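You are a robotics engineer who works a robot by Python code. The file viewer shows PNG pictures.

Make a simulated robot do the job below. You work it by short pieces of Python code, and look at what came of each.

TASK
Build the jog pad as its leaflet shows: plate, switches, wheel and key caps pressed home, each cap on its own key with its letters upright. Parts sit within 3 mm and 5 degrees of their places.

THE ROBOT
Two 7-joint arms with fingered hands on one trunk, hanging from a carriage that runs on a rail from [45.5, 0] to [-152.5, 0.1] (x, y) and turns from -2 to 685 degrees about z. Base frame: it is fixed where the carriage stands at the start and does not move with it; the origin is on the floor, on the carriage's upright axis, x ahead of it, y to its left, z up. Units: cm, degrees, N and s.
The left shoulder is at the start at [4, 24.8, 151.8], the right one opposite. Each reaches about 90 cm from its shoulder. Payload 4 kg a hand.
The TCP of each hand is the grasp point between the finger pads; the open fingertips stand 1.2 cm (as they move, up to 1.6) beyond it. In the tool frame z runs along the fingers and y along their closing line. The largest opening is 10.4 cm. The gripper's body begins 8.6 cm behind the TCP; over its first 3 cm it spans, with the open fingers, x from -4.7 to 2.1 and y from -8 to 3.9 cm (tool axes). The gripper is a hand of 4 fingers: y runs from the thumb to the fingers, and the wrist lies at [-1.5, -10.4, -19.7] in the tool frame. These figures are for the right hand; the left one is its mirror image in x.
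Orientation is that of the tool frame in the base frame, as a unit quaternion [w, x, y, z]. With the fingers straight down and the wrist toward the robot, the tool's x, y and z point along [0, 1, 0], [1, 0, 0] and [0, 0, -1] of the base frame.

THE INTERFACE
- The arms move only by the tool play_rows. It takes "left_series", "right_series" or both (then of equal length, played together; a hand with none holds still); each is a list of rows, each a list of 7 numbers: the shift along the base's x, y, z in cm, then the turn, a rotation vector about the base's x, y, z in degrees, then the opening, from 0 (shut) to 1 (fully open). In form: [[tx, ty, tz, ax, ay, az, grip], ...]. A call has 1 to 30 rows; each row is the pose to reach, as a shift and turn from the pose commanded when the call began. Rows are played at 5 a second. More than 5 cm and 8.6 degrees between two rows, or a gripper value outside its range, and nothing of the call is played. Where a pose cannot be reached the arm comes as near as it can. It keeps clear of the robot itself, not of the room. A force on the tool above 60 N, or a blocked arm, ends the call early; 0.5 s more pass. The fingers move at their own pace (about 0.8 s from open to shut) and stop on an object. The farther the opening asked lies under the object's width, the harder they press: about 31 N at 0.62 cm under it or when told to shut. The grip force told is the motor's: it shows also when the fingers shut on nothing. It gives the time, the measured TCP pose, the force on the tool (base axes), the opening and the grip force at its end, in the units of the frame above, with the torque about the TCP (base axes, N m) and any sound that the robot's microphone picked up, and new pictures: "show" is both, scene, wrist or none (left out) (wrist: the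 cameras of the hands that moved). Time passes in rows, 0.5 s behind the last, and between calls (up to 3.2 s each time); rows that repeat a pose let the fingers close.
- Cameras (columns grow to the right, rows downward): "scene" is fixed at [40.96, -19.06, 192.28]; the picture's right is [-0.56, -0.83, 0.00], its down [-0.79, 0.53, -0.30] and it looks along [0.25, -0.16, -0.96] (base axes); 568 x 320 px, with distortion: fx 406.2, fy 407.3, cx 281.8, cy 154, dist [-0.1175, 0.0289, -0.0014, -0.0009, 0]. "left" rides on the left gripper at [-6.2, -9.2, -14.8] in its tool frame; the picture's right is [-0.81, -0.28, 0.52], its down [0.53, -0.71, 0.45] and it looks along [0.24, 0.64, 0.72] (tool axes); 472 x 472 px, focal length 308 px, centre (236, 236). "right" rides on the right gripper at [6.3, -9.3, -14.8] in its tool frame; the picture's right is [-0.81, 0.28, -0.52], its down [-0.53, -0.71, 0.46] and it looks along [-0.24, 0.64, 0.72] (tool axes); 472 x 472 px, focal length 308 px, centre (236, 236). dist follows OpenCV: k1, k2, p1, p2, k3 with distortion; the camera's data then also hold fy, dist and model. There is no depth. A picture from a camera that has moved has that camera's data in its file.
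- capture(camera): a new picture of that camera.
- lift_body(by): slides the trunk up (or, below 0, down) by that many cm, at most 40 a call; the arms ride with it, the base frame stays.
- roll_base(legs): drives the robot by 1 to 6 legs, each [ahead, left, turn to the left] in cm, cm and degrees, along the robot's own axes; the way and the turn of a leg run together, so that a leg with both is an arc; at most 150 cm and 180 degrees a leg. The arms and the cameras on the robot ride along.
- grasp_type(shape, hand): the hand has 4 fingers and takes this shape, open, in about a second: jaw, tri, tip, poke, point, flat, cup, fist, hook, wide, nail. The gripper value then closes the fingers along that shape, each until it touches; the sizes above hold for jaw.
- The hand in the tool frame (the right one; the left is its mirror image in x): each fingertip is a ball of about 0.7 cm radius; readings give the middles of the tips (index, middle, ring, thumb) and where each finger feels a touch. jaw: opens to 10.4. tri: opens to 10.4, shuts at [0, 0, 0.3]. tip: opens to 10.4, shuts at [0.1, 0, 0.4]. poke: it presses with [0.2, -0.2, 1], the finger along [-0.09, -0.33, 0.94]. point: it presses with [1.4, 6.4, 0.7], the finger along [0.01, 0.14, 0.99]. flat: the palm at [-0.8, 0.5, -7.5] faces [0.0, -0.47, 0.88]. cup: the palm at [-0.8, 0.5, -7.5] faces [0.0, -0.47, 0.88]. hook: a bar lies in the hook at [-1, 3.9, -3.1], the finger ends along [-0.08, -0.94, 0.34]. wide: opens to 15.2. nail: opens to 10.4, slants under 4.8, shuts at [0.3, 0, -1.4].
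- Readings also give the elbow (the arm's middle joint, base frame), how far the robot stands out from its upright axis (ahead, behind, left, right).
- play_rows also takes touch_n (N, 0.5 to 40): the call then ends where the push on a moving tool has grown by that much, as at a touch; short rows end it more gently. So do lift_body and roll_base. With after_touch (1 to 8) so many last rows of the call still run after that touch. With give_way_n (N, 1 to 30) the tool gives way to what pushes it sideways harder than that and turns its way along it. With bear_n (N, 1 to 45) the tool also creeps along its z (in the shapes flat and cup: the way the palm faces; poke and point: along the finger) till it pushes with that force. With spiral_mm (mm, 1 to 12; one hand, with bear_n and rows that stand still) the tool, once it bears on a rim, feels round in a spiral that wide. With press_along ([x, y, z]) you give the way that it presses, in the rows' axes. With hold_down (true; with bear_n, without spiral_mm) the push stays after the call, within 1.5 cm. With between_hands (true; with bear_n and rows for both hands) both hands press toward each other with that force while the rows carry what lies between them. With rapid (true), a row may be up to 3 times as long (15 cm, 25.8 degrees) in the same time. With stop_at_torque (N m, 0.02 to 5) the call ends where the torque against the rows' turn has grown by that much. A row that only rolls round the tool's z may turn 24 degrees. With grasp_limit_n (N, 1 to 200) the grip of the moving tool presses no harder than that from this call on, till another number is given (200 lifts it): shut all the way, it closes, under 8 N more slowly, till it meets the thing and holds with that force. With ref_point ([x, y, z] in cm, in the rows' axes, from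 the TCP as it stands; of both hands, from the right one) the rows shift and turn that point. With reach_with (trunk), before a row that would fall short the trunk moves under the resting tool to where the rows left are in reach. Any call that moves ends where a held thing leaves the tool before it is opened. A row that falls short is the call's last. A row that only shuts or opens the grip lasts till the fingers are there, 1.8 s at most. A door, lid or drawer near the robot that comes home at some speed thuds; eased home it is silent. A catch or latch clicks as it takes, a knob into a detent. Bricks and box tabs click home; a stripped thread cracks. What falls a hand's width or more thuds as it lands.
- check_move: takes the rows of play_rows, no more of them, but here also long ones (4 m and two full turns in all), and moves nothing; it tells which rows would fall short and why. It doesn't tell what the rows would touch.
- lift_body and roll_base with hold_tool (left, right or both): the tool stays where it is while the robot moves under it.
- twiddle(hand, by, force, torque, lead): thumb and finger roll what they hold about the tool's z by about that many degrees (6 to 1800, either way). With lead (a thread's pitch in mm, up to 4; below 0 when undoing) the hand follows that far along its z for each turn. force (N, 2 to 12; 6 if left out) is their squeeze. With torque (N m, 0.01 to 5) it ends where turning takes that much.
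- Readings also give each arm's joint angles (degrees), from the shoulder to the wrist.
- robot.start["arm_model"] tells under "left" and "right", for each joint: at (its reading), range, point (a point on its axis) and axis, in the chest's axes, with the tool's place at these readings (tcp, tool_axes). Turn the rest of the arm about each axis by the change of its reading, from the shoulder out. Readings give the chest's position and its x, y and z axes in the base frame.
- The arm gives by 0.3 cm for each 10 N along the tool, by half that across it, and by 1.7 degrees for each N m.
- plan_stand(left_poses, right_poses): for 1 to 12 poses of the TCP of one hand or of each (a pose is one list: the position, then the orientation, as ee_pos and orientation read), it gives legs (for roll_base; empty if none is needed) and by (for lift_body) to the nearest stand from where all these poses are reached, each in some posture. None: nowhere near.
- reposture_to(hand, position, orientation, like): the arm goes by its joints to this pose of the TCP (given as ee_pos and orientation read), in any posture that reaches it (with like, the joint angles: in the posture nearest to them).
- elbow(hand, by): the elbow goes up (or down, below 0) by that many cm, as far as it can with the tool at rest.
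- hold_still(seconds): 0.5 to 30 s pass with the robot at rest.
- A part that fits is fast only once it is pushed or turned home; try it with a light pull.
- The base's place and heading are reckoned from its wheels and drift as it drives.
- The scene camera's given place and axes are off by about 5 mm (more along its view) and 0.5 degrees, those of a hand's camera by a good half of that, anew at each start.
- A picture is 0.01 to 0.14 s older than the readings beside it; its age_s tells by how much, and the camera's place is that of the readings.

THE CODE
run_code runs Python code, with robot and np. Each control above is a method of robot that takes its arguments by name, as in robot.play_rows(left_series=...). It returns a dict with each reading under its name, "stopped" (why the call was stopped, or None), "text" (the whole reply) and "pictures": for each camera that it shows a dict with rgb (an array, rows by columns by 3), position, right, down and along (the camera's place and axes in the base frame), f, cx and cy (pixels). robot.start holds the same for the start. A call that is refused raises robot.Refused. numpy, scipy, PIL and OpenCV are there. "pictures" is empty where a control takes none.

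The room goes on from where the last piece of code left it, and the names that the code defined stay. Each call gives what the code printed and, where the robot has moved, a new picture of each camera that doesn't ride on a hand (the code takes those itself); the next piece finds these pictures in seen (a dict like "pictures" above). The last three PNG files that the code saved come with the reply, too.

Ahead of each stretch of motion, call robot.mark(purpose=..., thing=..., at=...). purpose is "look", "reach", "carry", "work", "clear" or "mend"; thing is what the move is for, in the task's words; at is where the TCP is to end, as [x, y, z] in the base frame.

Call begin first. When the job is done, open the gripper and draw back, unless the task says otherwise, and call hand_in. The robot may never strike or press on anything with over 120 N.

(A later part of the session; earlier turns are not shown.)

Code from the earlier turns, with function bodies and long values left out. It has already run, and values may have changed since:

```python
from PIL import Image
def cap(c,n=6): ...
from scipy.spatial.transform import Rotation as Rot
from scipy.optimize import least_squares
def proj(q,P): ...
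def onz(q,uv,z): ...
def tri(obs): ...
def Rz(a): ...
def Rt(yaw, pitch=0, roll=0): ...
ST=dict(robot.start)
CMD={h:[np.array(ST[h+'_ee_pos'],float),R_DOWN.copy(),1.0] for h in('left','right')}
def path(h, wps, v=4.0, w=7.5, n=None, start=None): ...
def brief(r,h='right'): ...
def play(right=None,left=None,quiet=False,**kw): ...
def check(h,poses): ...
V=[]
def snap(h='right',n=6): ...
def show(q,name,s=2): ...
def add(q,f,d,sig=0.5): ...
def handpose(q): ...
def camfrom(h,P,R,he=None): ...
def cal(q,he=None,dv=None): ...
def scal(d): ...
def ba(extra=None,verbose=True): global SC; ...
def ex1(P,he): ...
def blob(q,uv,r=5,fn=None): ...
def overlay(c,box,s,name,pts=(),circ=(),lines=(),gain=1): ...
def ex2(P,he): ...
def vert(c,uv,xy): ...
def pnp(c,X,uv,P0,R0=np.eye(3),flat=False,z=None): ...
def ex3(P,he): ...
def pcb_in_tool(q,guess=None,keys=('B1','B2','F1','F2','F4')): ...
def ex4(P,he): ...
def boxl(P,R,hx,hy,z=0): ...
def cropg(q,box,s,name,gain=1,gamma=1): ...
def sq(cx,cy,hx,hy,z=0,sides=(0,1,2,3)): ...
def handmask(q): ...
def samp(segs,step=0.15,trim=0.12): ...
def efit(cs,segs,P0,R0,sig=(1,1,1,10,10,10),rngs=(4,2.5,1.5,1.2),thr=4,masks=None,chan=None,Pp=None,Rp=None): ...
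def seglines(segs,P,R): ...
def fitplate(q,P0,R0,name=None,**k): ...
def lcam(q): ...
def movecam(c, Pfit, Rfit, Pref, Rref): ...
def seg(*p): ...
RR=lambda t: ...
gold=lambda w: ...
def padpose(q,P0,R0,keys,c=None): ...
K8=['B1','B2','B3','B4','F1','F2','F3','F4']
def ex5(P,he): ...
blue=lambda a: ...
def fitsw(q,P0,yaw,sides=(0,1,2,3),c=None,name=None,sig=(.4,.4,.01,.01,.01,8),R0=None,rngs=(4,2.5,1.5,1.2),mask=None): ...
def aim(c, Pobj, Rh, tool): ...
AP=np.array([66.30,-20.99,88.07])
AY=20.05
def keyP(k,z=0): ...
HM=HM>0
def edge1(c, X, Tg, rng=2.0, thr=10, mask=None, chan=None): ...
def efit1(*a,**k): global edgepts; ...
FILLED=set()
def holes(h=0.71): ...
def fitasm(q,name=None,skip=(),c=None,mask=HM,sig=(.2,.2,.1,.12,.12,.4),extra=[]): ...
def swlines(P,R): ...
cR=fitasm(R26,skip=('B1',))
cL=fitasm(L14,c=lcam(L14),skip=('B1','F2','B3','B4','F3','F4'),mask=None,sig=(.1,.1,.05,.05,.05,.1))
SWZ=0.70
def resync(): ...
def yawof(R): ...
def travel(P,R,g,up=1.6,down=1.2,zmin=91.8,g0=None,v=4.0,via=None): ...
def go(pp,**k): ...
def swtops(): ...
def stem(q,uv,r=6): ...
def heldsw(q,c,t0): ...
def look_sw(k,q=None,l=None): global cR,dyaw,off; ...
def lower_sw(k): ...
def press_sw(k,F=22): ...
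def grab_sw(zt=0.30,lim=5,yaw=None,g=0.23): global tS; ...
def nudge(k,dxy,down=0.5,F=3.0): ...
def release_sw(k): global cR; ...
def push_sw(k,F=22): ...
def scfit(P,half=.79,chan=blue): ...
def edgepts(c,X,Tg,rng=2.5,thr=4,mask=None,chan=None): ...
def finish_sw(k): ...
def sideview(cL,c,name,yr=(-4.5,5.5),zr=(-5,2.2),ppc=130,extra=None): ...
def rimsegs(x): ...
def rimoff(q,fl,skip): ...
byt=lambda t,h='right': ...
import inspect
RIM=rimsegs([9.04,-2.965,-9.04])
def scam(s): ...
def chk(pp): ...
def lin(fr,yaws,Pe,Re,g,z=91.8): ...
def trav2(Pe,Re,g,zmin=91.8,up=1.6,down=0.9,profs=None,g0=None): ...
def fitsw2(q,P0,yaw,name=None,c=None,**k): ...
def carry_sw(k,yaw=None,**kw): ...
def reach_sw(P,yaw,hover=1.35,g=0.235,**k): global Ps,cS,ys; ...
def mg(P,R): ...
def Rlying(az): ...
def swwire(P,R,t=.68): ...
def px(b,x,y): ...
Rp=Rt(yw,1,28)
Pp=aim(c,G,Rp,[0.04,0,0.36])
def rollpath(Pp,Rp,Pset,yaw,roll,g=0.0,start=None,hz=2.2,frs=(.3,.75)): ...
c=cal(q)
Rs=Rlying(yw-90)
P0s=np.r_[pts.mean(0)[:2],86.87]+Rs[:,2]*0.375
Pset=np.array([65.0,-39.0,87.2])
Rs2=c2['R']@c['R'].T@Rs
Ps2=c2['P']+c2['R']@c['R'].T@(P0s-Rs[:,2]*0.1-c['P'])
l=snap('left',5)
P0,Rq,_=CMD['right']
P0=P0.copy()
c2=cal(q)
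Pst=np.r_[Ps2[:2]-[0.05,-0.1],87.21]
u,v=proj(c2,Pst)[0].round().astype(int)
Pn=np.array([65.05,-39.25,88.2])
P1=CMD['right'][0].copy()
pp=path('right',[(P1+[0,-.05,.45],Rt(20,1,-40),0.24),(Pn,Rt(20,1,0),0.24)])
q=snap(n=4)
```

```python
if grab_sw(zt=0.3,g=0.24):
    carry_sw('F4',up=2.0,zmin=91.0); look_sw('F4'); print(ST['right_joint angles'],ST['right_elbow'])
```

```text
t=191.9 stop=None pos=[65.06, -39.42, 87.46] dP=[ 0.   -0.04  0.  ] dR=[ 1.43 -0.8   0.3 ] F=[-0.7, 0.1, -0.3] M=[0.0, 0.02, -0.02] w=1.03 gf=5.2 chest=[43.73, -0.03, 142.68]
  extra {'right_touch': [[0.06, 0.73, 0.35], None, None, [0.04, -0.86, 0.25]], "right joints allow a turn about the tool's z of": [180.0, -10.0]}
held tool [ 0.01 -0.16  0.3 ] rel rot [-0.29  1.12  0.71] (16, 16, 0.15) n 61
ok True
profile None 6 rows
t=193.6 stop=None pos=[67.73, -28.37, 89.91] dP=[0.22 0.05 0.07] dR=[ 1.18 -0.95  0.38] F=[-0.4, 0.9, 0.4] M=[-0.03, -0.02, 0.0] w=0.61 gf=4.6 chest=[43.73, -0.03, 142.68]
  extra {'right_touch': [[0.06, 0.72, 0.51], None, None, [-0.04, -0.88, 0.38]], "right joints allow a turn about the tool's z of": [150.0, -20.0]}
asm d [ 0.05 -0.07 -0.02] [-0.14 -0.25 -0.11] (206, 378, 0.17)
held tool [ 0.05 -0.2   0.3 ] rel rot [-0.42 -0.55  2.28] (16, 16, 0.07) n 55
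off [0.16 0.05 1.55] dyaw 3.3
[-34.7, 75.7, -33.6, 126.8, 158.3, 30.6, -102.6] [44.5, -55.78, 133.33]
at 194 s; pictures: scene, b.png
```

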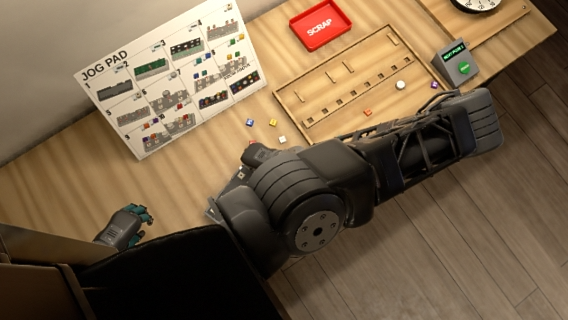

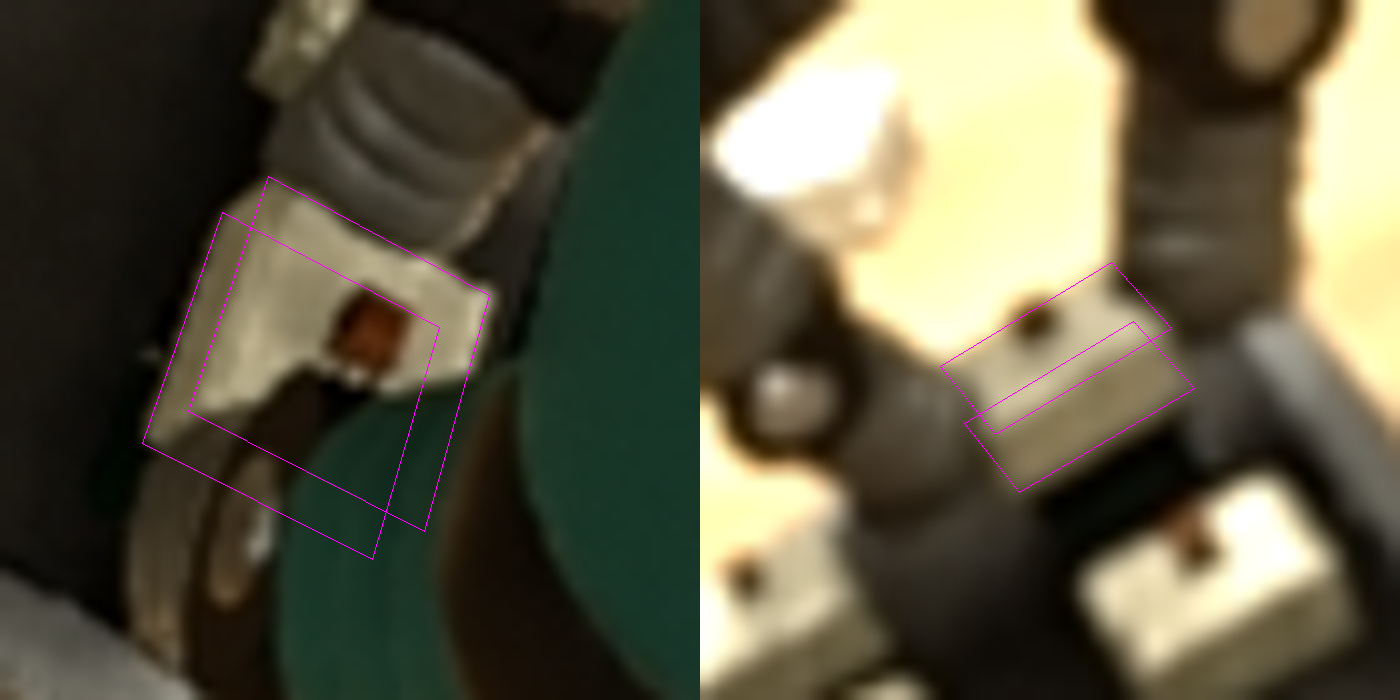

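```python
finish_sw('F4'); print(FILLED)
```

```text
t=195.5 stop=stopped in row 7 (right hand): the force on the tool changed by as much as was asked; the commanded pose now lies on the row's line, as far along as the tool got pos=[67.35, -28.51, 89.29] dP=[0. 0. 0.] dR=[ 1.35 -0.7   0.35] F=[-0.6, 0.4, 0.1] M=[0.04, 0.0, -0.01] w=0.61 gf=5.2 chest=[43.73, -0.03, 142.71]
  extra {'right_touch': [[0.08, 0.69, 0.56], None, None, [-0.01, -1.0, 0.44]], "right joints allow a turn about the tool's z of": [150.0, -20.0], 'stopped in row 7 (right hand)': "the force on the tool changed by as much as was asked; the commanded pose now lies on the row's line, as far along as the tool got"}
asm d [-0.01 -0.05 -0.05] [-0.06 -0.15 -0.13] (197, 378, 0.15)
held tool [ 0.05 -0.19  0.3 ] rel rot [-0.21 -0.77  1.98] (16, 16, 0.07) n 56
off [-0.06 -0.    1.01] dyaw 0.9
t=197.2 stop=None pos=[67.26, -28.43, 90.2] dP=[0.01 0.08 0.02] dR=[ 1.35 -0.7   0.51] F=[0.7, -0.2, 0.1] M=[0.0, 0.02, 0.0] w=2.0 gf=0.1 chest=[43.73, -0.03, 142.71]
  extra {"right joints allow a turn about the tool's z of": [150.0, -20.0]}
asm d [-0.04  0.03  0.05] [-0.06 -0.18 -0.01] (208, 378, 0.13)
stem height 0.98 (home 0.99) side 0.01 n 48
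t=199.9 stop=stopped in row 8 (right hand): the force on the tool changed by as much as was asked; the commanded pose now lies on the row's line, as far along as the tool got pos=[67.35, -28.23, 90.0] dP=[0. 0. 0.] dR=[ 1.65 -1.06  0.66] F=[0.6, 1.2, 3.6] M=[0.0, 0.0, 0.02] w=0.02 gf=6.9 chest=[43.74, -0.03, 142.69]
  extra {"right joints allow a turn about the tool's z of": [150.0, -20.0], 'heard': 'snap', 'stopped in row 8 (right hand)': "the force on the tool changed by as much as was asked; the commanded pose now lies on the row's line, as far along as the tool got"}
snap True
{'B2', 'F4', 'F1', 'B3', 'B4', 'B1', 'F2', 'F3'}
at 200 s; pictures: scene, b.png
```

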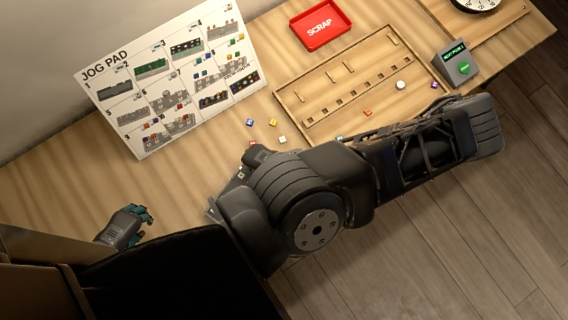

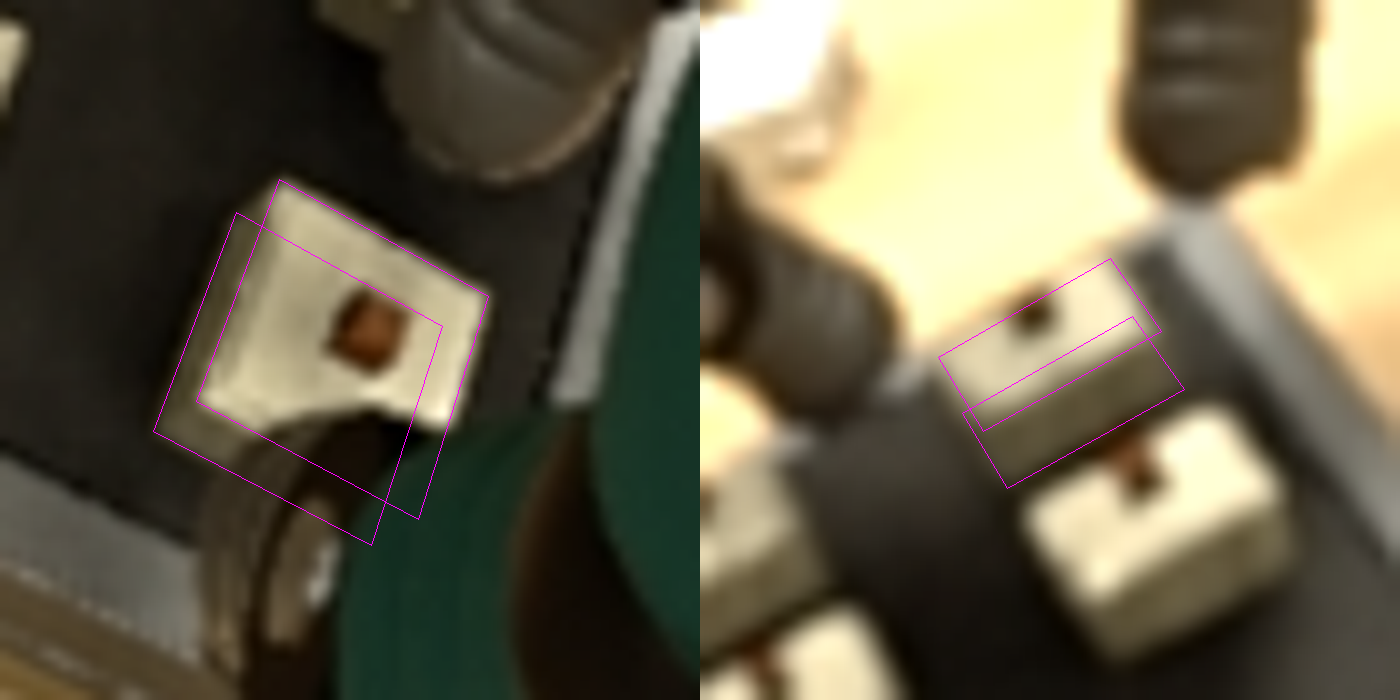

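```python
def views(PS,w=25,s=10,name='b.png',hands=('right',),N=6,lines=[],tmin=0,gain=1.1,sep=4):
    best=[]
    for q in V:
        if q.get('hand') not in hands or q['t']<tmin: continue
        try: c=cal(q) if q['hand']=='right' else lcam(q)
        except Exception as e: continue
        d=PS-c['position']
        if d@c['along']<3: continue
        u,v=proj(c,PS)[0]
        if w<u<472-w and w<v<472-w and not (HM[int(v),int(u)] if q['hand']=='right' else HM[int(v),471-int(u)]): best.append((round(float(np.linalg.norm(d)),1),round(q['t'],1),int(u),int(v),q,c))
    best.sort(key=lambda x:x[0]); out=[]
    for b in best:
        if all(np.linalg.norm(b[5]['position']-o[5]['position'])>sep for o in out): out.append(b)
    out=out[:N]; W=int(2*w*s); im=Image.new('RGB',(3*W,W*((len(out)+2)//3)))
    for i,b in enumerate(out):
        u,v=b[2:4]; im.paste(overlay(b[5],(u-w,v-w,u+w,v+w),s,name,lines=lines,gain=gain),((i%3)*W,(i//3)*W)); print(b[:4],b[5]['position'])
    im.save(name); return out
PW=np.array([66.8,-76.6,87.8]); vw=views(PW,w=35,s=7,name='a.png')
vs=views(AP+[0,0,1.0],w=25,s=10,name='b.png',hands=('right','left'),tmin=46,gain=1.5,sep=5)
```

```text
(22.5, 113.2, 322, 334) [ 54.45 -65.35 102.94]
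(16.8, 119.8, 88, 254) [ 60.43 -25.02 104.25]
(19.2, 173.3, 172, 249) [ 55.87 -23.09 105.11]
(19.4, 89.0, 274, 356) [ 56.42 -13.95 104.17]
(24.2, 191.9, 52, 39) [ 54.63 -37.6  102.3 ]
(27.3, 84.6, 162, 47) [ 48.87 -37.12 102.52]
(37.8, 48.4, 362, 141) [ 57.21   8.93 110.28]
at 200 s; pictures: a.png, b.png
```

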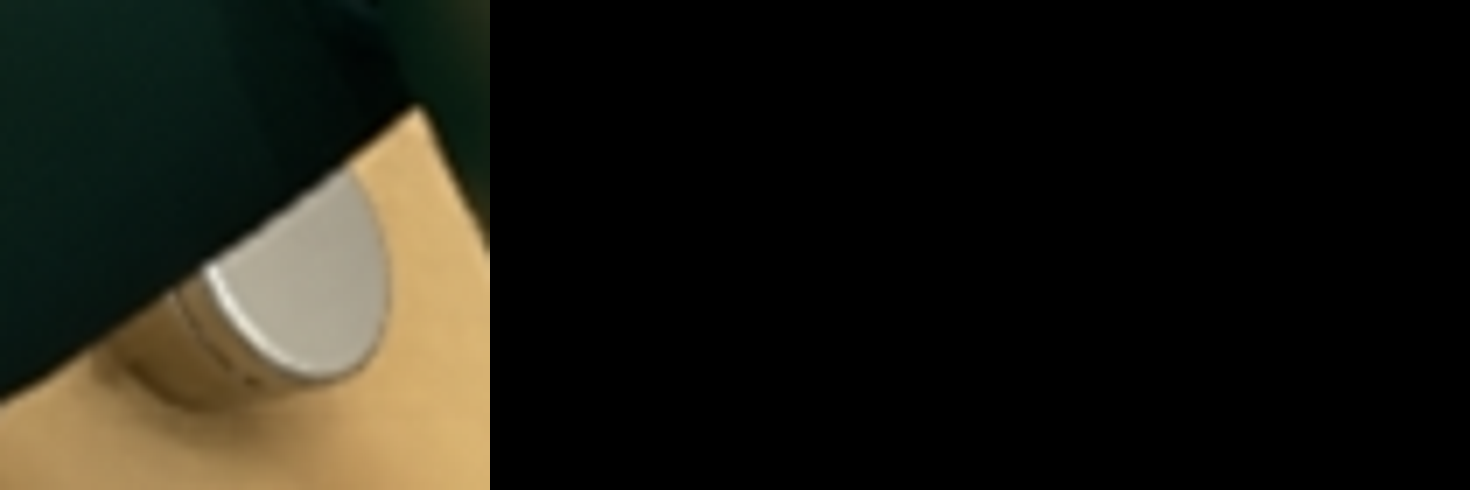

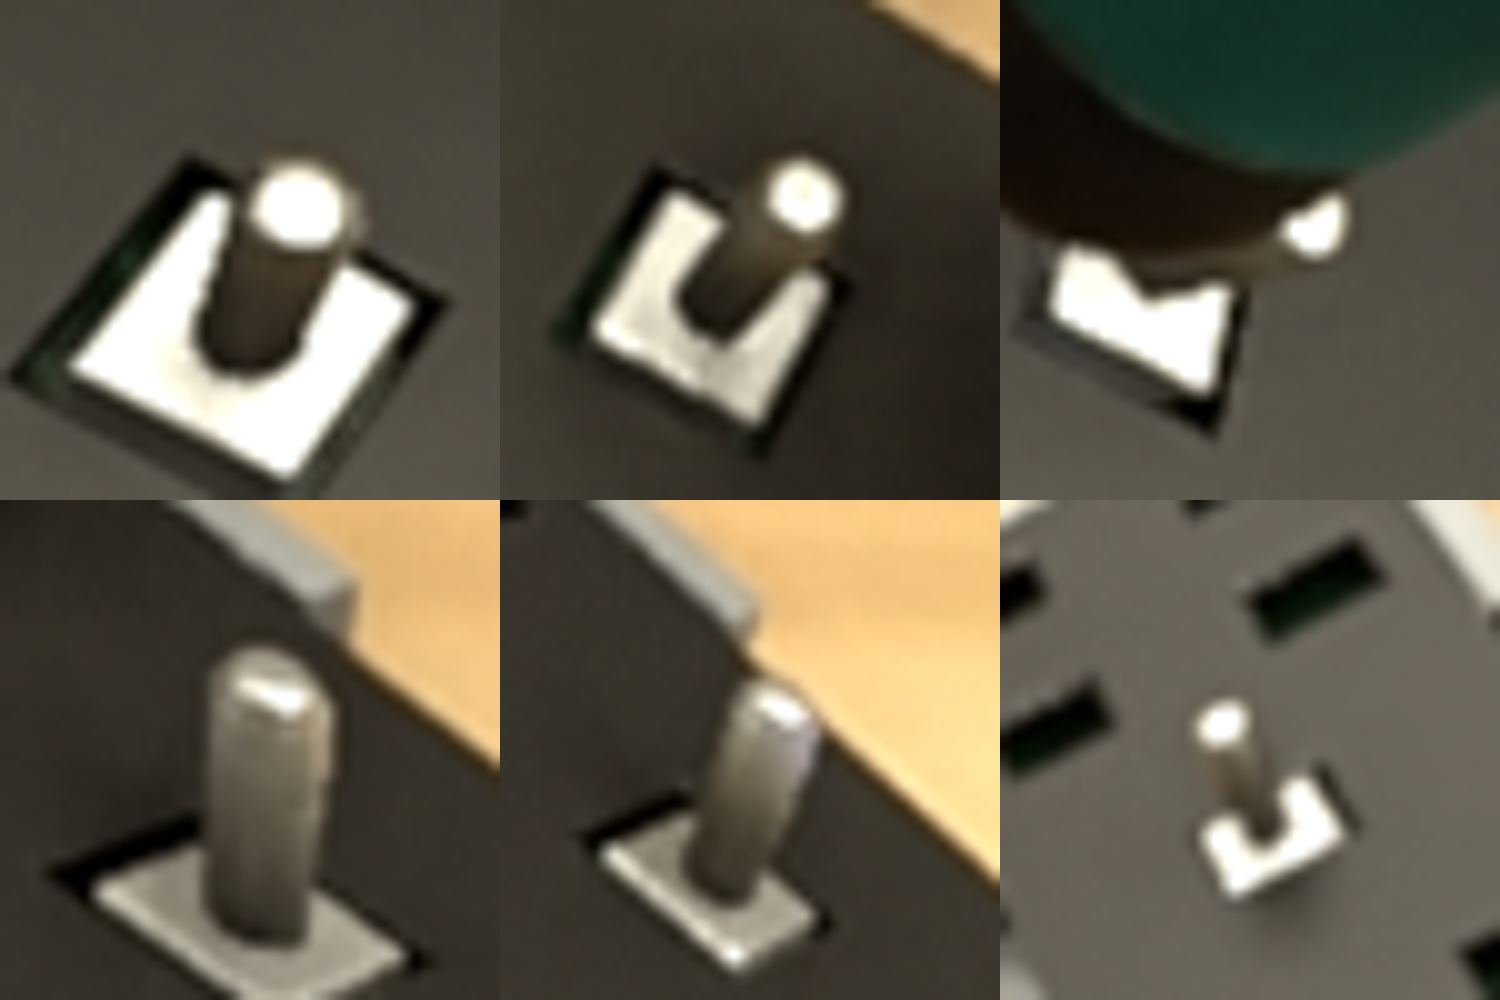

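```python
b=vw[0]; cw=b[5]
def circ(P,r,R=np.eye(3),n=48): th=np.linspace(0,2*np.pi,n); return np.array(P)+(R@np.c_[r*np.cos(th),r*np.sin(th),0*th].T).T
s=cap('scene',8); sc=scam(s)
pxs=lambda x,y:np.array([b[2]-35+x/7,b[3]-35+y/7])
top=[(203,268),(225,318),(262,360),(320,384),(365,365),(389,310),(388,240),(352,170)]
bot=[(120,345),(150,385),(195,410),(230,410)]
def cfit(P):
    P=np.array(P)[:,:2]; x=least_squares(lambda x:np.linalg.norm(P-x[:2],axis=1)-x[2],np.r_[P.mean(0),1.3]).x; return x
for z in(88.2,88.4,88.6,88.8):
    x=cfit([onz(cw,pxs(*p),z) for p in top]); print(z,x,[round(float(np.linalg.norm(onz(cw,pxs(*p),86.92)[:2]-x[:2])),2) for p in bot])
u,v=proj(sc,[66.8,-76.6,88.4])[0].round().astype(int); overlay(sc,(u-15,v-15,u+15,v+15),20,'a.png',lines=[circ([66.8,-76.6,88.5],1.35)])
# shaft
cs=[];uvs=[]
FS=set(FILLED)
for bb,xy,fl in[(vs[0],(300,206),{'B1','B2','B3'}),(vs[1],(804,195),FS-{'F3','F4'}),(vs[3],(770-500,692-500),FS-{'F4'})]:
    FILLED=fl; cc=fitasm(bb[4],extra=swtops()+RIM); cs.append(cc); uvs.append(np.array([bb[2]-25+(xy[0]%500)/10,bb[3]-25+xy[1]/10]))
FILLED=FS
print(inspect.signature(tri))
for cc,uv in zip(cs,uvs): print([Rz(-AY)@(onz(cc,uv,z)-AP) for z in(89.5,89.6,89.7)])
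```

```text
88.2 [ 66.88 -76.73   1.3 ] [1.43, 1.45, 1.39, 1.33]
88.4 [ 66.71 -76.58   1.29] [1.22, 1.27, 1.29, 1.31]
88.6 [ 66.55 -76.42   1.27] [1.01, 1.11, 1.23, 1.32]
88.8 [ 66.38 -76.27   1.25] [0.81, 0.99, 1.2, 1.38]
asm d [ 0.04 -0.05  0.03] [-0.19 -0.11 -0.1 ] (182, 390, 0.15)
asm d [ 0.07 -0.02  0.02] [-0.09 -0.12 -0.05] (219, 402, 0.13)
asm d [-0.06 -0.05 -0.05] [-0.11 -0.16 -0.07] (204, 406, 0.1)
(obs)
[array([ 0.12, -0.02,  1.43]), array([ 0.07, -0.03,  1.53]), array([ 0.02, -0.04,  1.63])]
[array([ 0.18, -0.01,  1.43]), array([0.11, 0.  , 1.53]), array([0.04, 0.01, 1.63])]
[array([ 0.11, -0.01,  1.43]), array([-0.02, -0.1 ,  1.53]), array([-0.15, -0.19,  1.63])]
at 200 s; pictures: a.png
```

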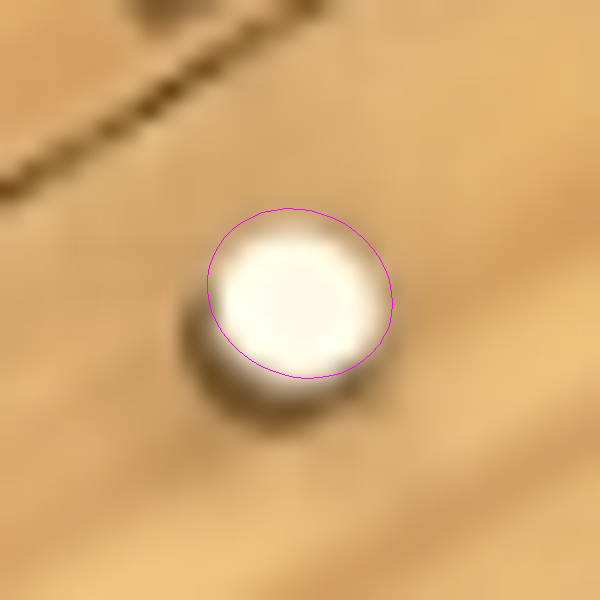

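```python
PW=np.array([66.7,-76.57,88.4]); SHAFT=np.array([0.13,-0.01,1.43])
robot.mark(purpose='reach',thing='wheel',at=[66.7,-76.57,88.3])
pp=None
for yw_ in(15,5,25,-5,35):
    try: pp=trav2(PW+[0,0,1.25],Rt(yw_,1),0.35); break
    except RuntimeError as e: print(yw_,str(e)[:150])
r=play(pp); print(yw_,ST['right_joint angles'],ST['right_elbow'])
q=snap(n=6); c=cal(q); u,v=proj(c,PW)[0].round().astype(int)
overlay(c,(u-55,v-55,u+55,v+55),8,'a.png',lines=[circ(PW,1.3),circ(PW-[0,0,1.48],1.3)],gain=1.3); show(q,'b.png')
```

```text
profile None 15 rows
t=203.6 stop=None pos=[66.63, -76.81, 89.7] dP=[-0.07 -0.24  0.05] dR=[ 1.48 -0.89  0.19] F=[0.2, 0.7, 0.0] M=[-0.05, 0.01, -0.01] w=3.48 gf=0.1 chest=[43.74, -0.03, 142.74]
  extra {"right joints allow a turn about the tool's z of": [40.0, -10.0]}
15 [-14.3, 72.3, -33.9, 34.8, -8.2, 54.1, 69.6] [47.38, -55.16, 131.1]
at 204 s; pictures: scene, a.png, b.png
```

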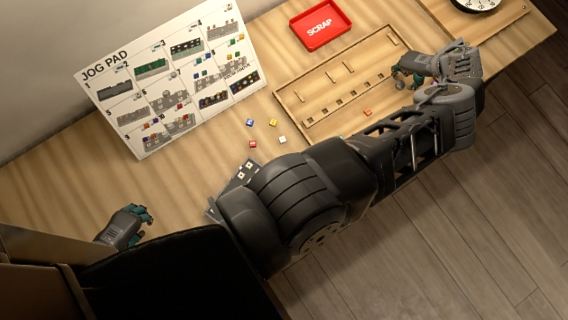

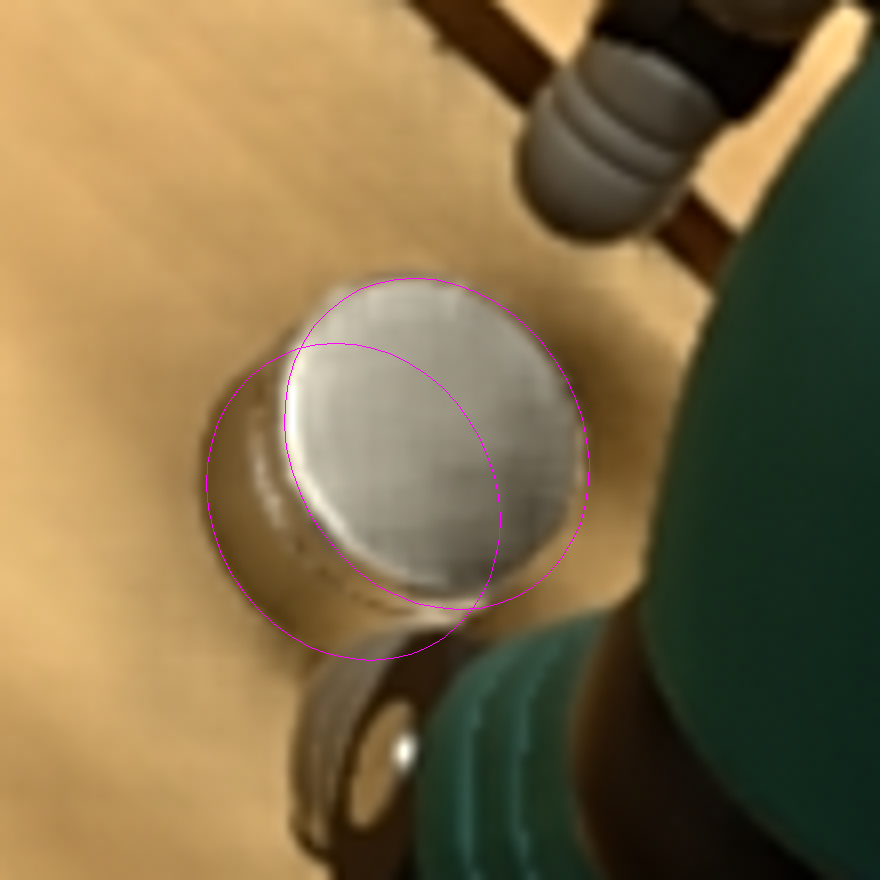

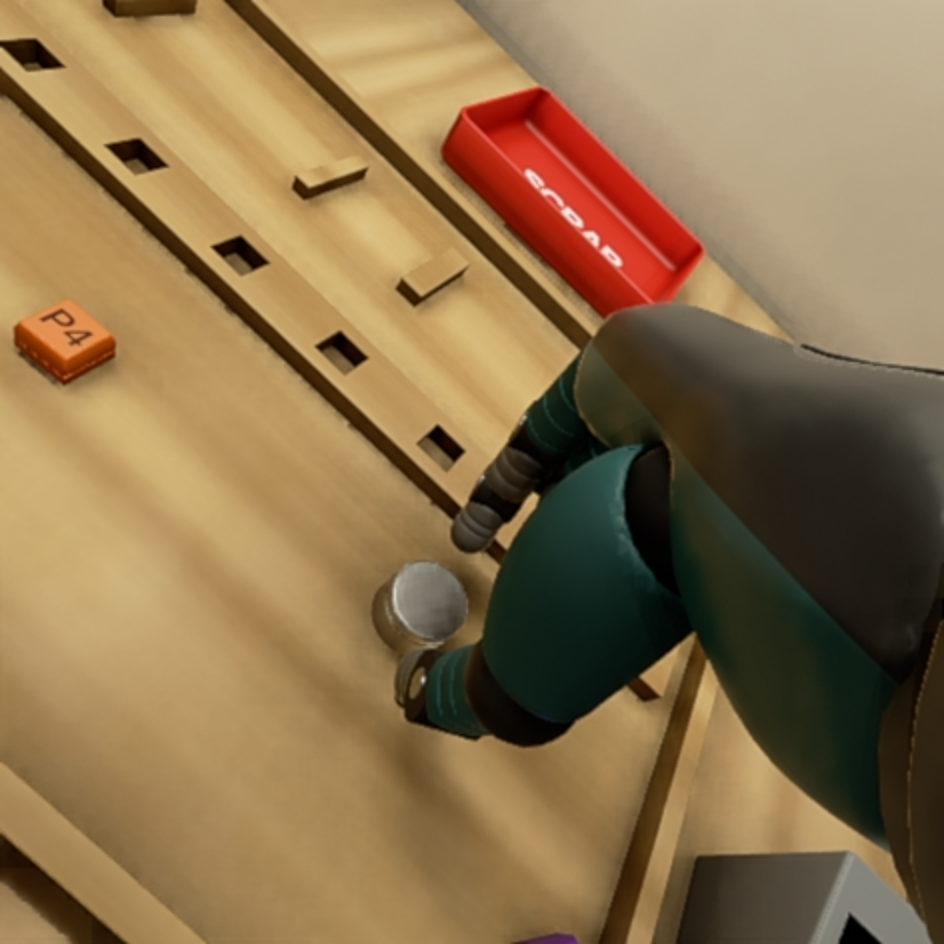

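```python
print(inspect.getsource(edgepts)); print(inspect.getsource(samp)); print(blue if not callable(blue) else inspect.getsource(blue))
top=[(283,400),(292,350),(330,295),(400,272),(470,287),(530,330),(575,400),(583,470),(570,530),(520,585),(450,600),(380,580),(320,520)]
for z in(88.3,88.4,88.5): print(z,cfit([onz(c,np.array([u-55+x/8,v-55+y/8]),z) for x,y in top]))
print(c['P'])
```

```text
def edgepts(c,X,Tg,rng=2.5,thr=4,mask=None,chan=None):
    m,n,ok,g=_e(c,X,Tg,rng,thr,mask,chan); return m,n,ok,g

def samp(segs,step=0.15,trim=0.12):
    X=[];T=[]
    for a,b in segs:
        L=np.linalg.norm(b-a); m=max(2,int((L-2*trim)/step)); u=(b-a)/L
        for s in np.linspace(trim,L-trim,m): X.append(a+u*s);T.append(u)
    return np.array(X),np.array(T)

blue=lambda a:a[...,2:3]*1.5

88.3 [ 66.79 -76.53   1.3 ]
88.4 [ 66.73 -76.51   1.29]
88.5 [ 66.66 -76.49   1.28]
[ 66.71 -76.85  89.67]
at 204 s; pictures: none, as the robot has not moved
```

```python
PW=np.array([66.73,-76.51,88.4]); Rh=Rt(15,1); P=aim(c,PW,Rh,[0.03,0,-0.1]); P0=CMD['right'][0]; g=0.34
r=play([[P0+(P-P0)*[.85,.85,.4],Rh,g],[P+[0,0,.25],Rh,g],[P,Rh,g],[P,Rh,0.0]],grasp_limit_n=7)
q=snap(n=6); c=cal(q); u,v=proj(c,PW)[0].round().astype(int); print(c['R'].T@(PW-c['P']),r['right_fingertips'])
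overlay(c,(u-55,v-55,u+55,v+55),8,'a.png',lines=[circ(PW,1.3),circ(PW-[0,0,1.48],1.3)],gain=1.3)
```

```text
t=205.7 stop=None pos=[66.6, -76.48, 88.16] dP=[-0.13 -0.22 -0.12] dR=[ 1.48 -0.89  0.19] F=[-0.2, 0.6, 0.8] M=[0.04, 0.01, 0.01] w=2.28 gf=6.8 chest=[43.73, -0.03, 142.74]
  extra {'right_touch': [[-0.04, 1.22, 0.31], None, None, [0.25, -1.37, 0.28]], "right joints allow a turn about the tool's z of": [190.0, 0.0]}
[ 0.01  0.03 -0.2 ] [[0.04, 1.65, 0.38], [-0.92, -0.37, -5.19], [-2.51, -0.71, -5.98], [-0.01, -2.04, 0.27]]
at 206 s; pictures: scene, a.png
```

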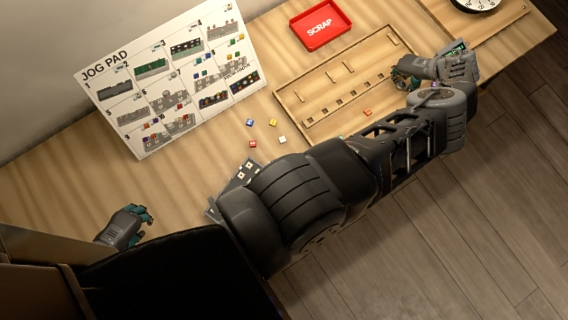

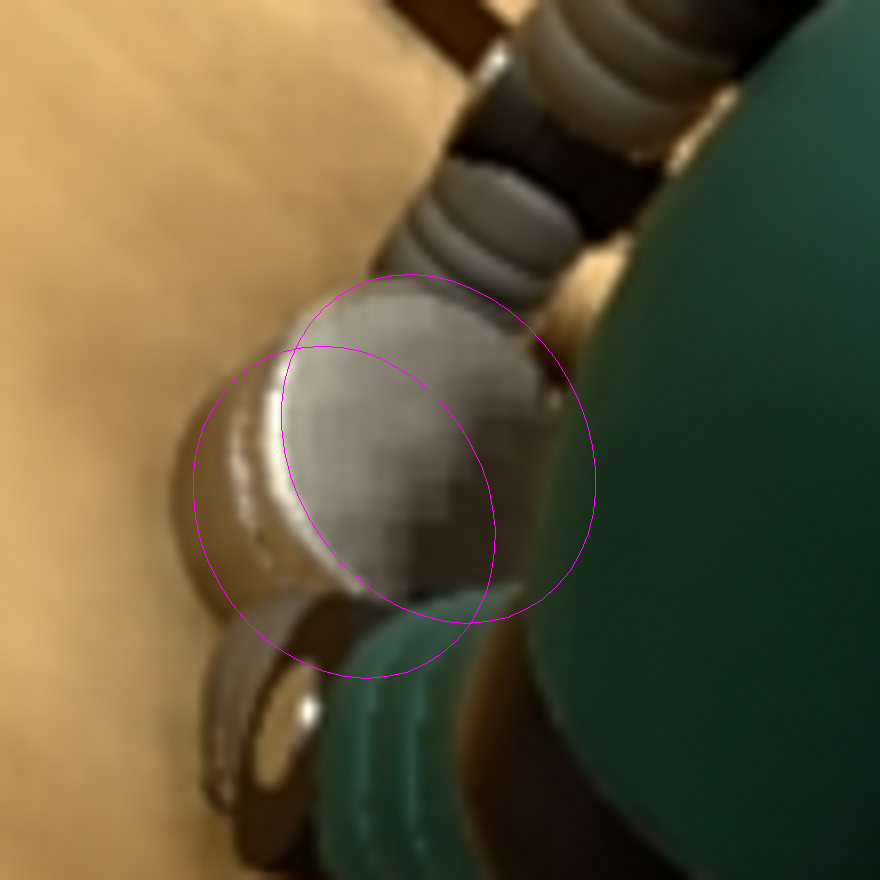

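```python
top=[(266,420),(280,340),(340,284),(400,278),(470,300),(530,345),(558,400),(300,535),(350,592)]
x=cfit([onz(c,np.array([u-55+a/8,v-55+b_/8]),88.4) for a,b_ in top]); print(x)
tW=c['R'].T@(np.r_[x[:2],88.4]-c['P']); print(tW); RW=c['R'].T@np.eye(3)
Rh=Rt(20,1); PT=AP+Rz(AY)@SHAFT; P=PT+[0,0,0.4+1.48]-Rh@tW
robot.mark(purpose='carry',thing='wheel',at=(P-[0,0,1.4]).round(2).tolist())
r=play(trav2(P,Rh,0.0,up=2.0,down=0.8,zmin=92.3)); print(ST['right_joint angles'])
def look_w(k=None):
    global cR,cL,pw,Rw,offw
    q=snap(n=6); cR=fitasm(q,extra=swtops()+RIM); pw=cR['P']+cR['R']@tW; Rw=cR['R']@RW
    offw=Rz(-AY)@(pw-Rw[:,2]*1.48-PT); print('bottom off shaft top',offw,'axis',Rw[:,2])
    ls=[circ(pw,1.29,Rw),circ(pw-Rw[:,2]*1.48,1.29,Rw),circ(PT,.3),circ(PT-[0,0,1.35],.3),boxl(AP,Rz(AY),.71,.71)]
    u,v=proj(cR,pw-[0,0,1])[0].round().astype(int); im1=overlay(cR,(u-45,v-45,u+45,v+45),8,'b.png',lines=ls,gain=1.4)
    l=snap('left',5); cL=movecam(lcam(l),AP+[0.07,0.03,-0.02],Rz(AY),AP,Rz(AY)); u,v=proj(cL,pw-[0,0,1.2])[0].round().astype(int)
    im2=overlay(cL,(u-30,v-30,u+30,v+30),12,'b.png',lines=ls,gain=1.2)
    im=Image.new('RGB',(1440,720)); im.paste(im1,(0,0)); im.paste(im2,(720,0)); im.save('b.png')
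look_w()
```

```text
[ 66.61 -76.41   1.29]
[ 0.14 -0.05 -0.2 ]
profile None 17 rows
t=209.6 stop=None pos=[66.49, -21.16, 91.1] dP=[-0.03 -0.09 -0.08] dR=[ 1.56 -0.81  0.35] F=[0.4, 0.5, -0.7] M=[-0.03, 0.0, 0.03] w=2.23 gf=6.8 chest=[43.7, -0.05, 142.67]
  extra {'right_touch': [[-0.07, 1.23, 0.35], None, None, [0.12, -1.34, 0.14]], "right joints allow a turn about the tool's z of": [140.0, -10.0]}
[-20.9, 68.8, -49.9, 131.9, 159.0, 43.0, -107.7]
asm d [-0.01  0.08  0.01] [ 0.13 -0.03  0.14] (339, 410, 0.15)
bottom off shaft top [-0.08 -0.2   0.28] axis [-0.  0.  1.]
at 210 s; pictures: scene, b.png
```

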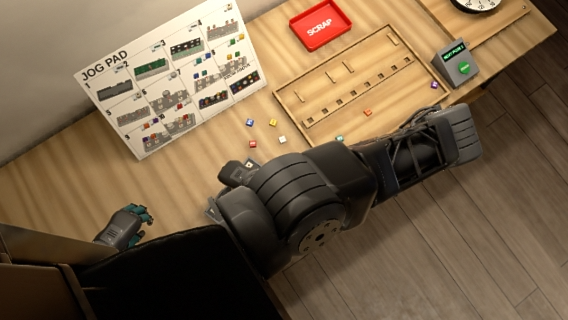

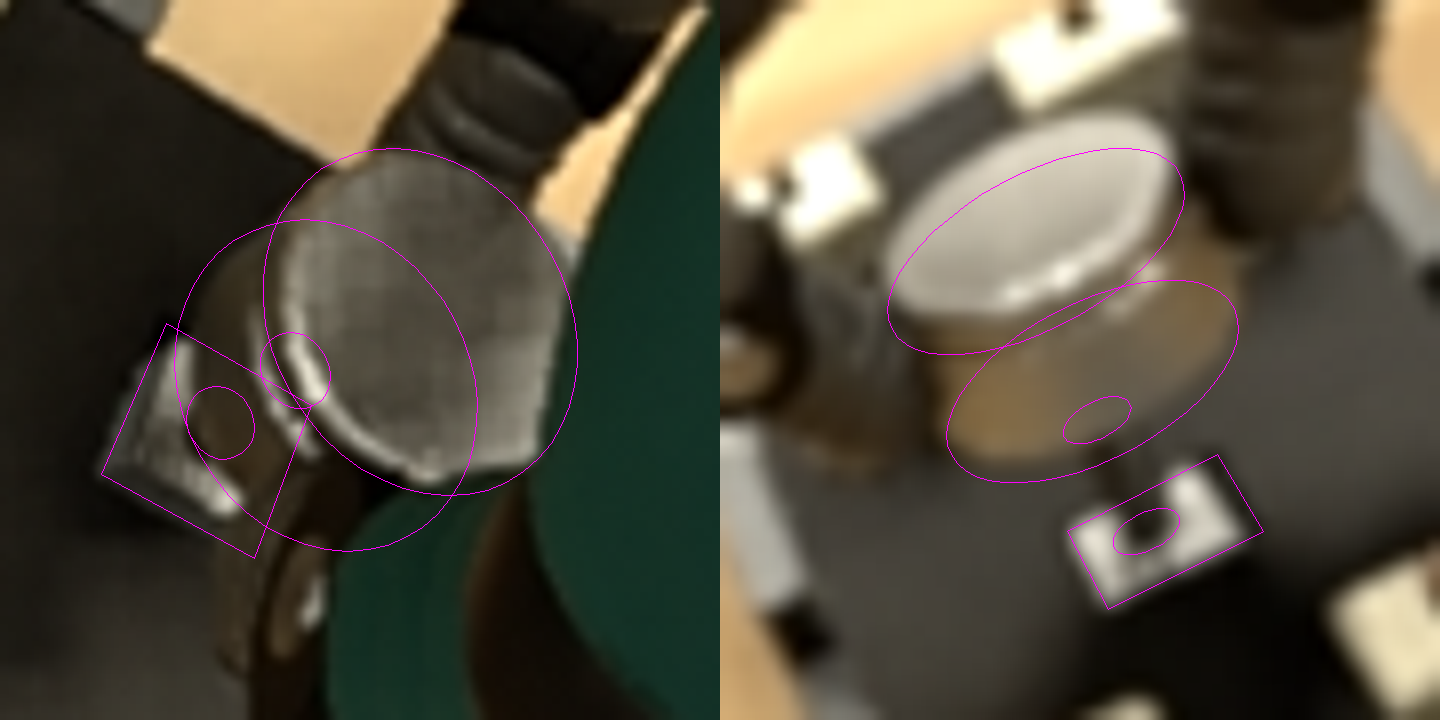

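```python
uR=proj(cR,pw-[0,0,1])[0].round().astype(int); uL=proj(cL,pw-[0,0,1.2])[0].round().astype(int)
TR=lambda L:np.array(L)/8+uR-45; TL=lambda L:(np.array(L)-[720,0])/12+uL-30
obs=[(cR,TR([(283,270),(290,215),(325,172),(380,155),(450,165),(510,200),(555,255),(290,345),(320,400),(370,450),(430,482)]),0),
     (cR,TR([(250,230),(210,268),(190,320),(190,400),(215,460),(240,495)]),1),
     (cL,TL([(884,275),(900,235),(950,180),(1020,135),(1100,112),(1150,118),(1177,150),(1165,210),(1120,255),(1050,295),(970,313),(905,305)]),0),
     (cL,TL([(950,440),(990,460),(1050,460),(1200,370),(1238,310)]),1)]
def fitw(obs,p0,r=1.27,h=1.48):
    def f(x):
        R=Rot.from_rotvec([x[3],x[4],0],degrees=True).as_matrix(); e=[]
        for c_,uv,k in obs:
            C=proj(c_,circ(x[:3]-R[:,2]*(h+x[6])*k,r+x[5]+0.02*k,R,400)); e+=list(np.linalg.norm(uv[:,None]-C[None],axis=2).min(1)/.4)
        return np.r_[e,x[3]/8,x[4]/8,x[5]/.03,x[6]/.05]
    o=least_squares(f,np.r_[p0,0,0,0,0],x_scale=[.1]*3+[2,2,.05,.05],diff_step=1e-4); x=o.x; print(x,np.abs(o.fun).mean()*.4); return x[:3],Rot.from_rotvec([x[3],x[4],0],degrees=True).as_matrix()
pw2,Rw2=fitw(obs,pw+[0,-.1,.1]); print(Rz(-AY)@(pw2-pw),Rz(-AY)@Rw2[:,2],'bottom',Rz(-AY)@(pw2-Rw2[:,2]*1.48-PT))
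ls=[circ(pw2,1.27,Rw2),circ(pw2-Rw2[:,2]*1.48,1.29,Rw2),circ(PT,.3),circ(PT-[0,0,1.35],.3)]
im=Image.new('RGB',(1440,720)); im.paste(overlay(cR,(*(uR-45),*(uR+45)),8,'b.png',lines=ls,gain=1.8),(0,0)); im.paste(overlay(cL,(*(uL-30),*(uL+30)),12,'b.png',lines=ls,gain=1.4),(720,0)); im.save('b.png')
```

```text
[ 66.31 -21.17  91.57  -0.23   0.63  -0.03   0.04] 0.4362585605022413
[-0.1   0.04  0.3 ] [0.01 0.   1.  ] bottom [-0.2  -0.16  0.59]
at 210 s; pictures: b.png
```

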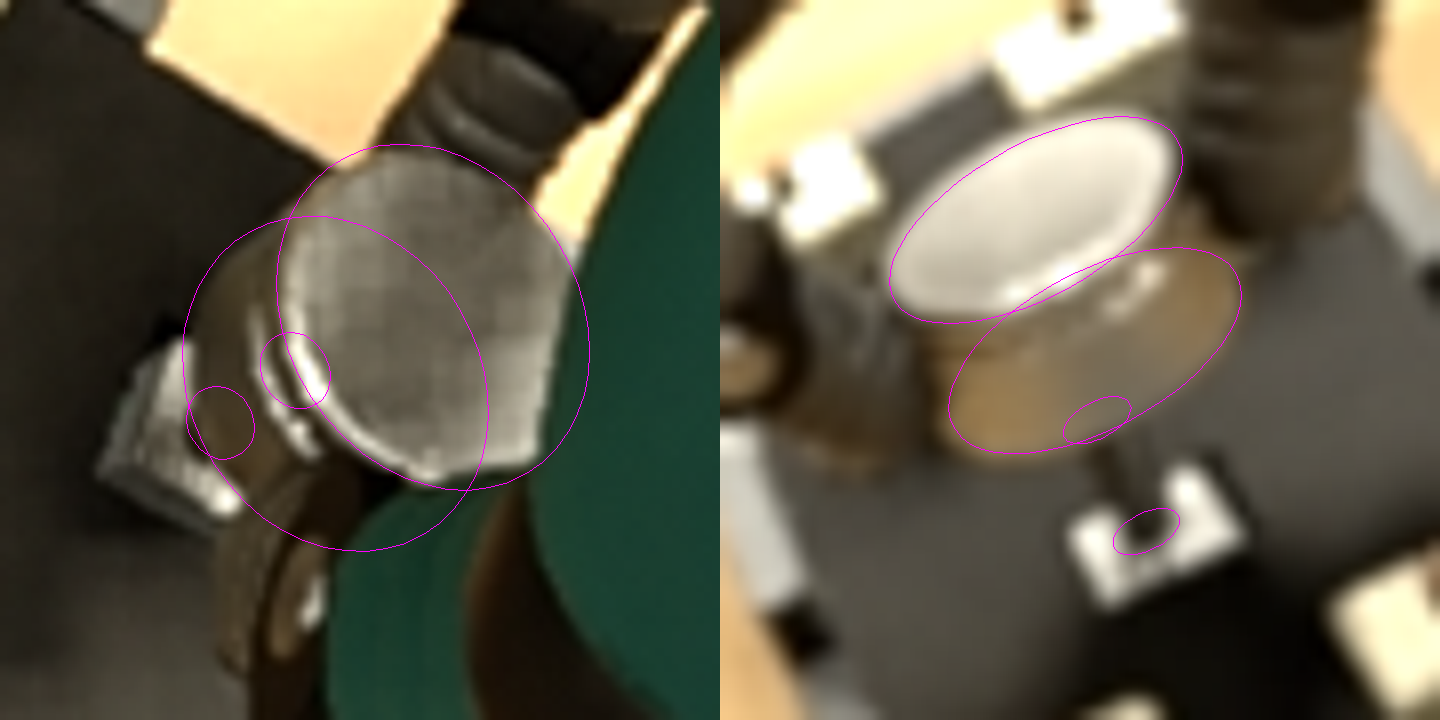

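```python
lq=[q for q in V if q['hand']=='left' and abs(q['t']-178.5)<.2][0]
def stemuv(c_,k,z=0.99):
    return stem(c_,proj(c_,keyP(k,z))[0],r=4)
c0=movecam(lcam(lq),AP+[0.07,0.03,-0.02],Rz(AY),AP,Rz(AY))
ls=[boxl(keyP(k,SWZ),Rz(AY),.79,.79) for k in K8]+[boxl(keyP(k,0.08),Rz(AY),.79,.79) for k in K8]+[circ(PT,.3),boxl(AP,Rz(AY),.71,.71)]+seglines(RIM,AP,Rz(AY))
overlay(c0,(315,90,445,230),8,'a.png',lines=ls,gain=1.2)
l=V[-1]; print(l['ee'],lq['ee'],l['hand'])
```

```text
[68.76  2.12 97.57] [68.64  2.05 97.79] left
at 210 s; pictures: a.png
```

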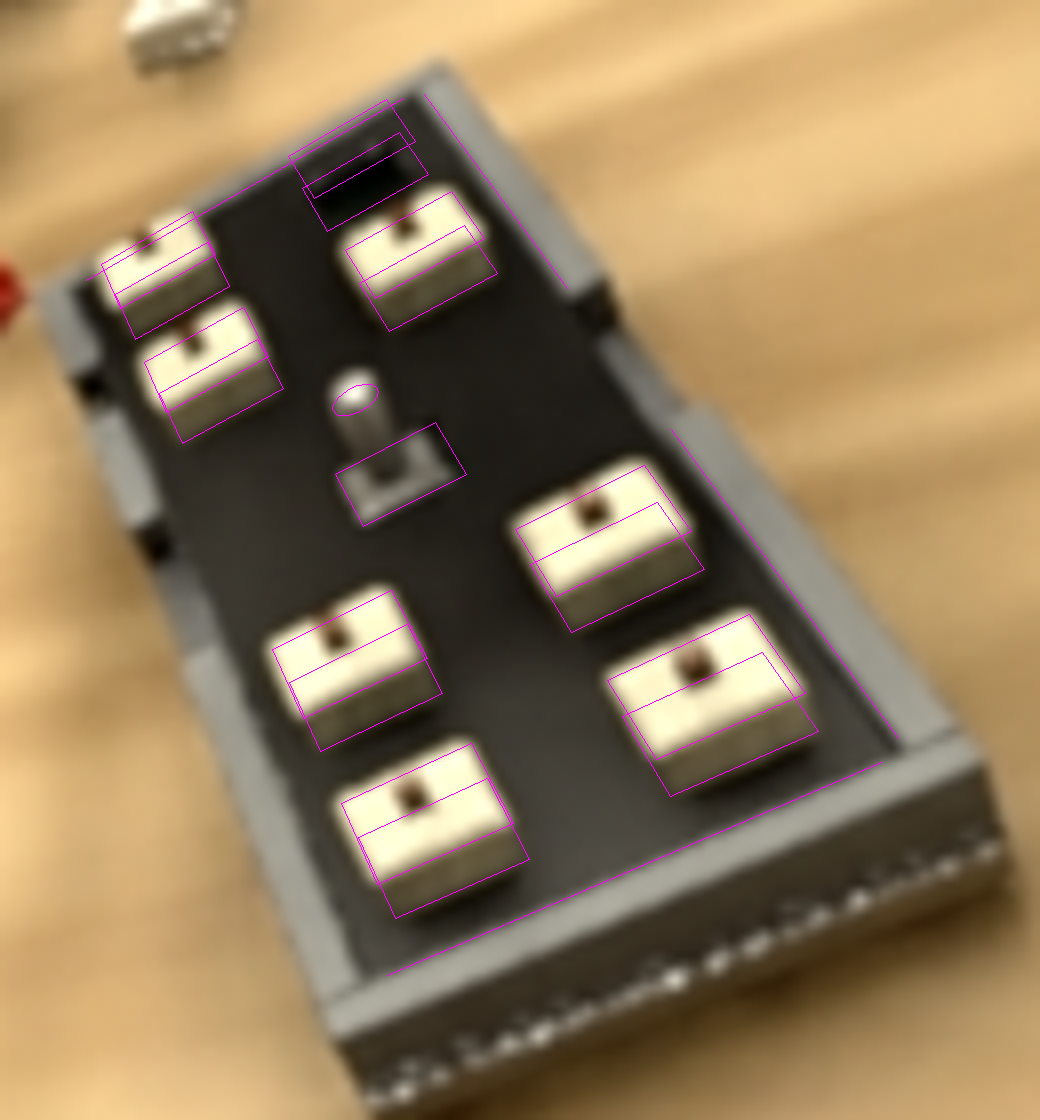

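```python
tW=cR['R'].T@(pw2-cR['P']); RW=cR['R'].T@Rw2; print(tW)
P=CMD['right'][0]+Rz(AY)@[0.18,0.16,0]; Rh=CMD['right'][1]
r=play([[P-[0,0,z],Rh,0] for z in (0.08,0.25,0.42,0.6,0.8,1.0,1.2,1.4,1.6,1.8)],touch_n=2.5)
look_w()
```

```text
[ 0.18 -0.15 -0.5 ]
t=212.0 stop=stopped in row 9 (right hand): the force on the tool changed by as much as was asked; the commanded pose now lies on the row's line, as far along as the tool got pos=[66.6, -21.02, 89.7] dP=[0. 0. 0.] dR=[ 1.58 -0.97  0.19] F=[-0.8, 1.3, 0.1] M=[-0.03, 0.01, -0.02] w=2.27 gf=6.5 chest=[43.69, -0.04, 142.66]
  extra {'right_touch': [[-0.11, 1.12, 0.36], None, None, [0.16, -1.37, 0.2]], "right joints allow a turn about the tool's z of": [140.0, -10.0], 'stopped in row 9 (right hand)': "the force on the tool changed by as much as was asked; the commanded pose now lies on the row's line, as far along as the tool got"}
asm d [-0.02  0.04 -0.02] [ 0.11 -0.05  0.06] (343, 410, 0.15)
bottom off shaft top [-0.02 -0.02 -0.74] axis [0.01 0.   1.  ]
at 212 s; pictures: scene, b.png
```

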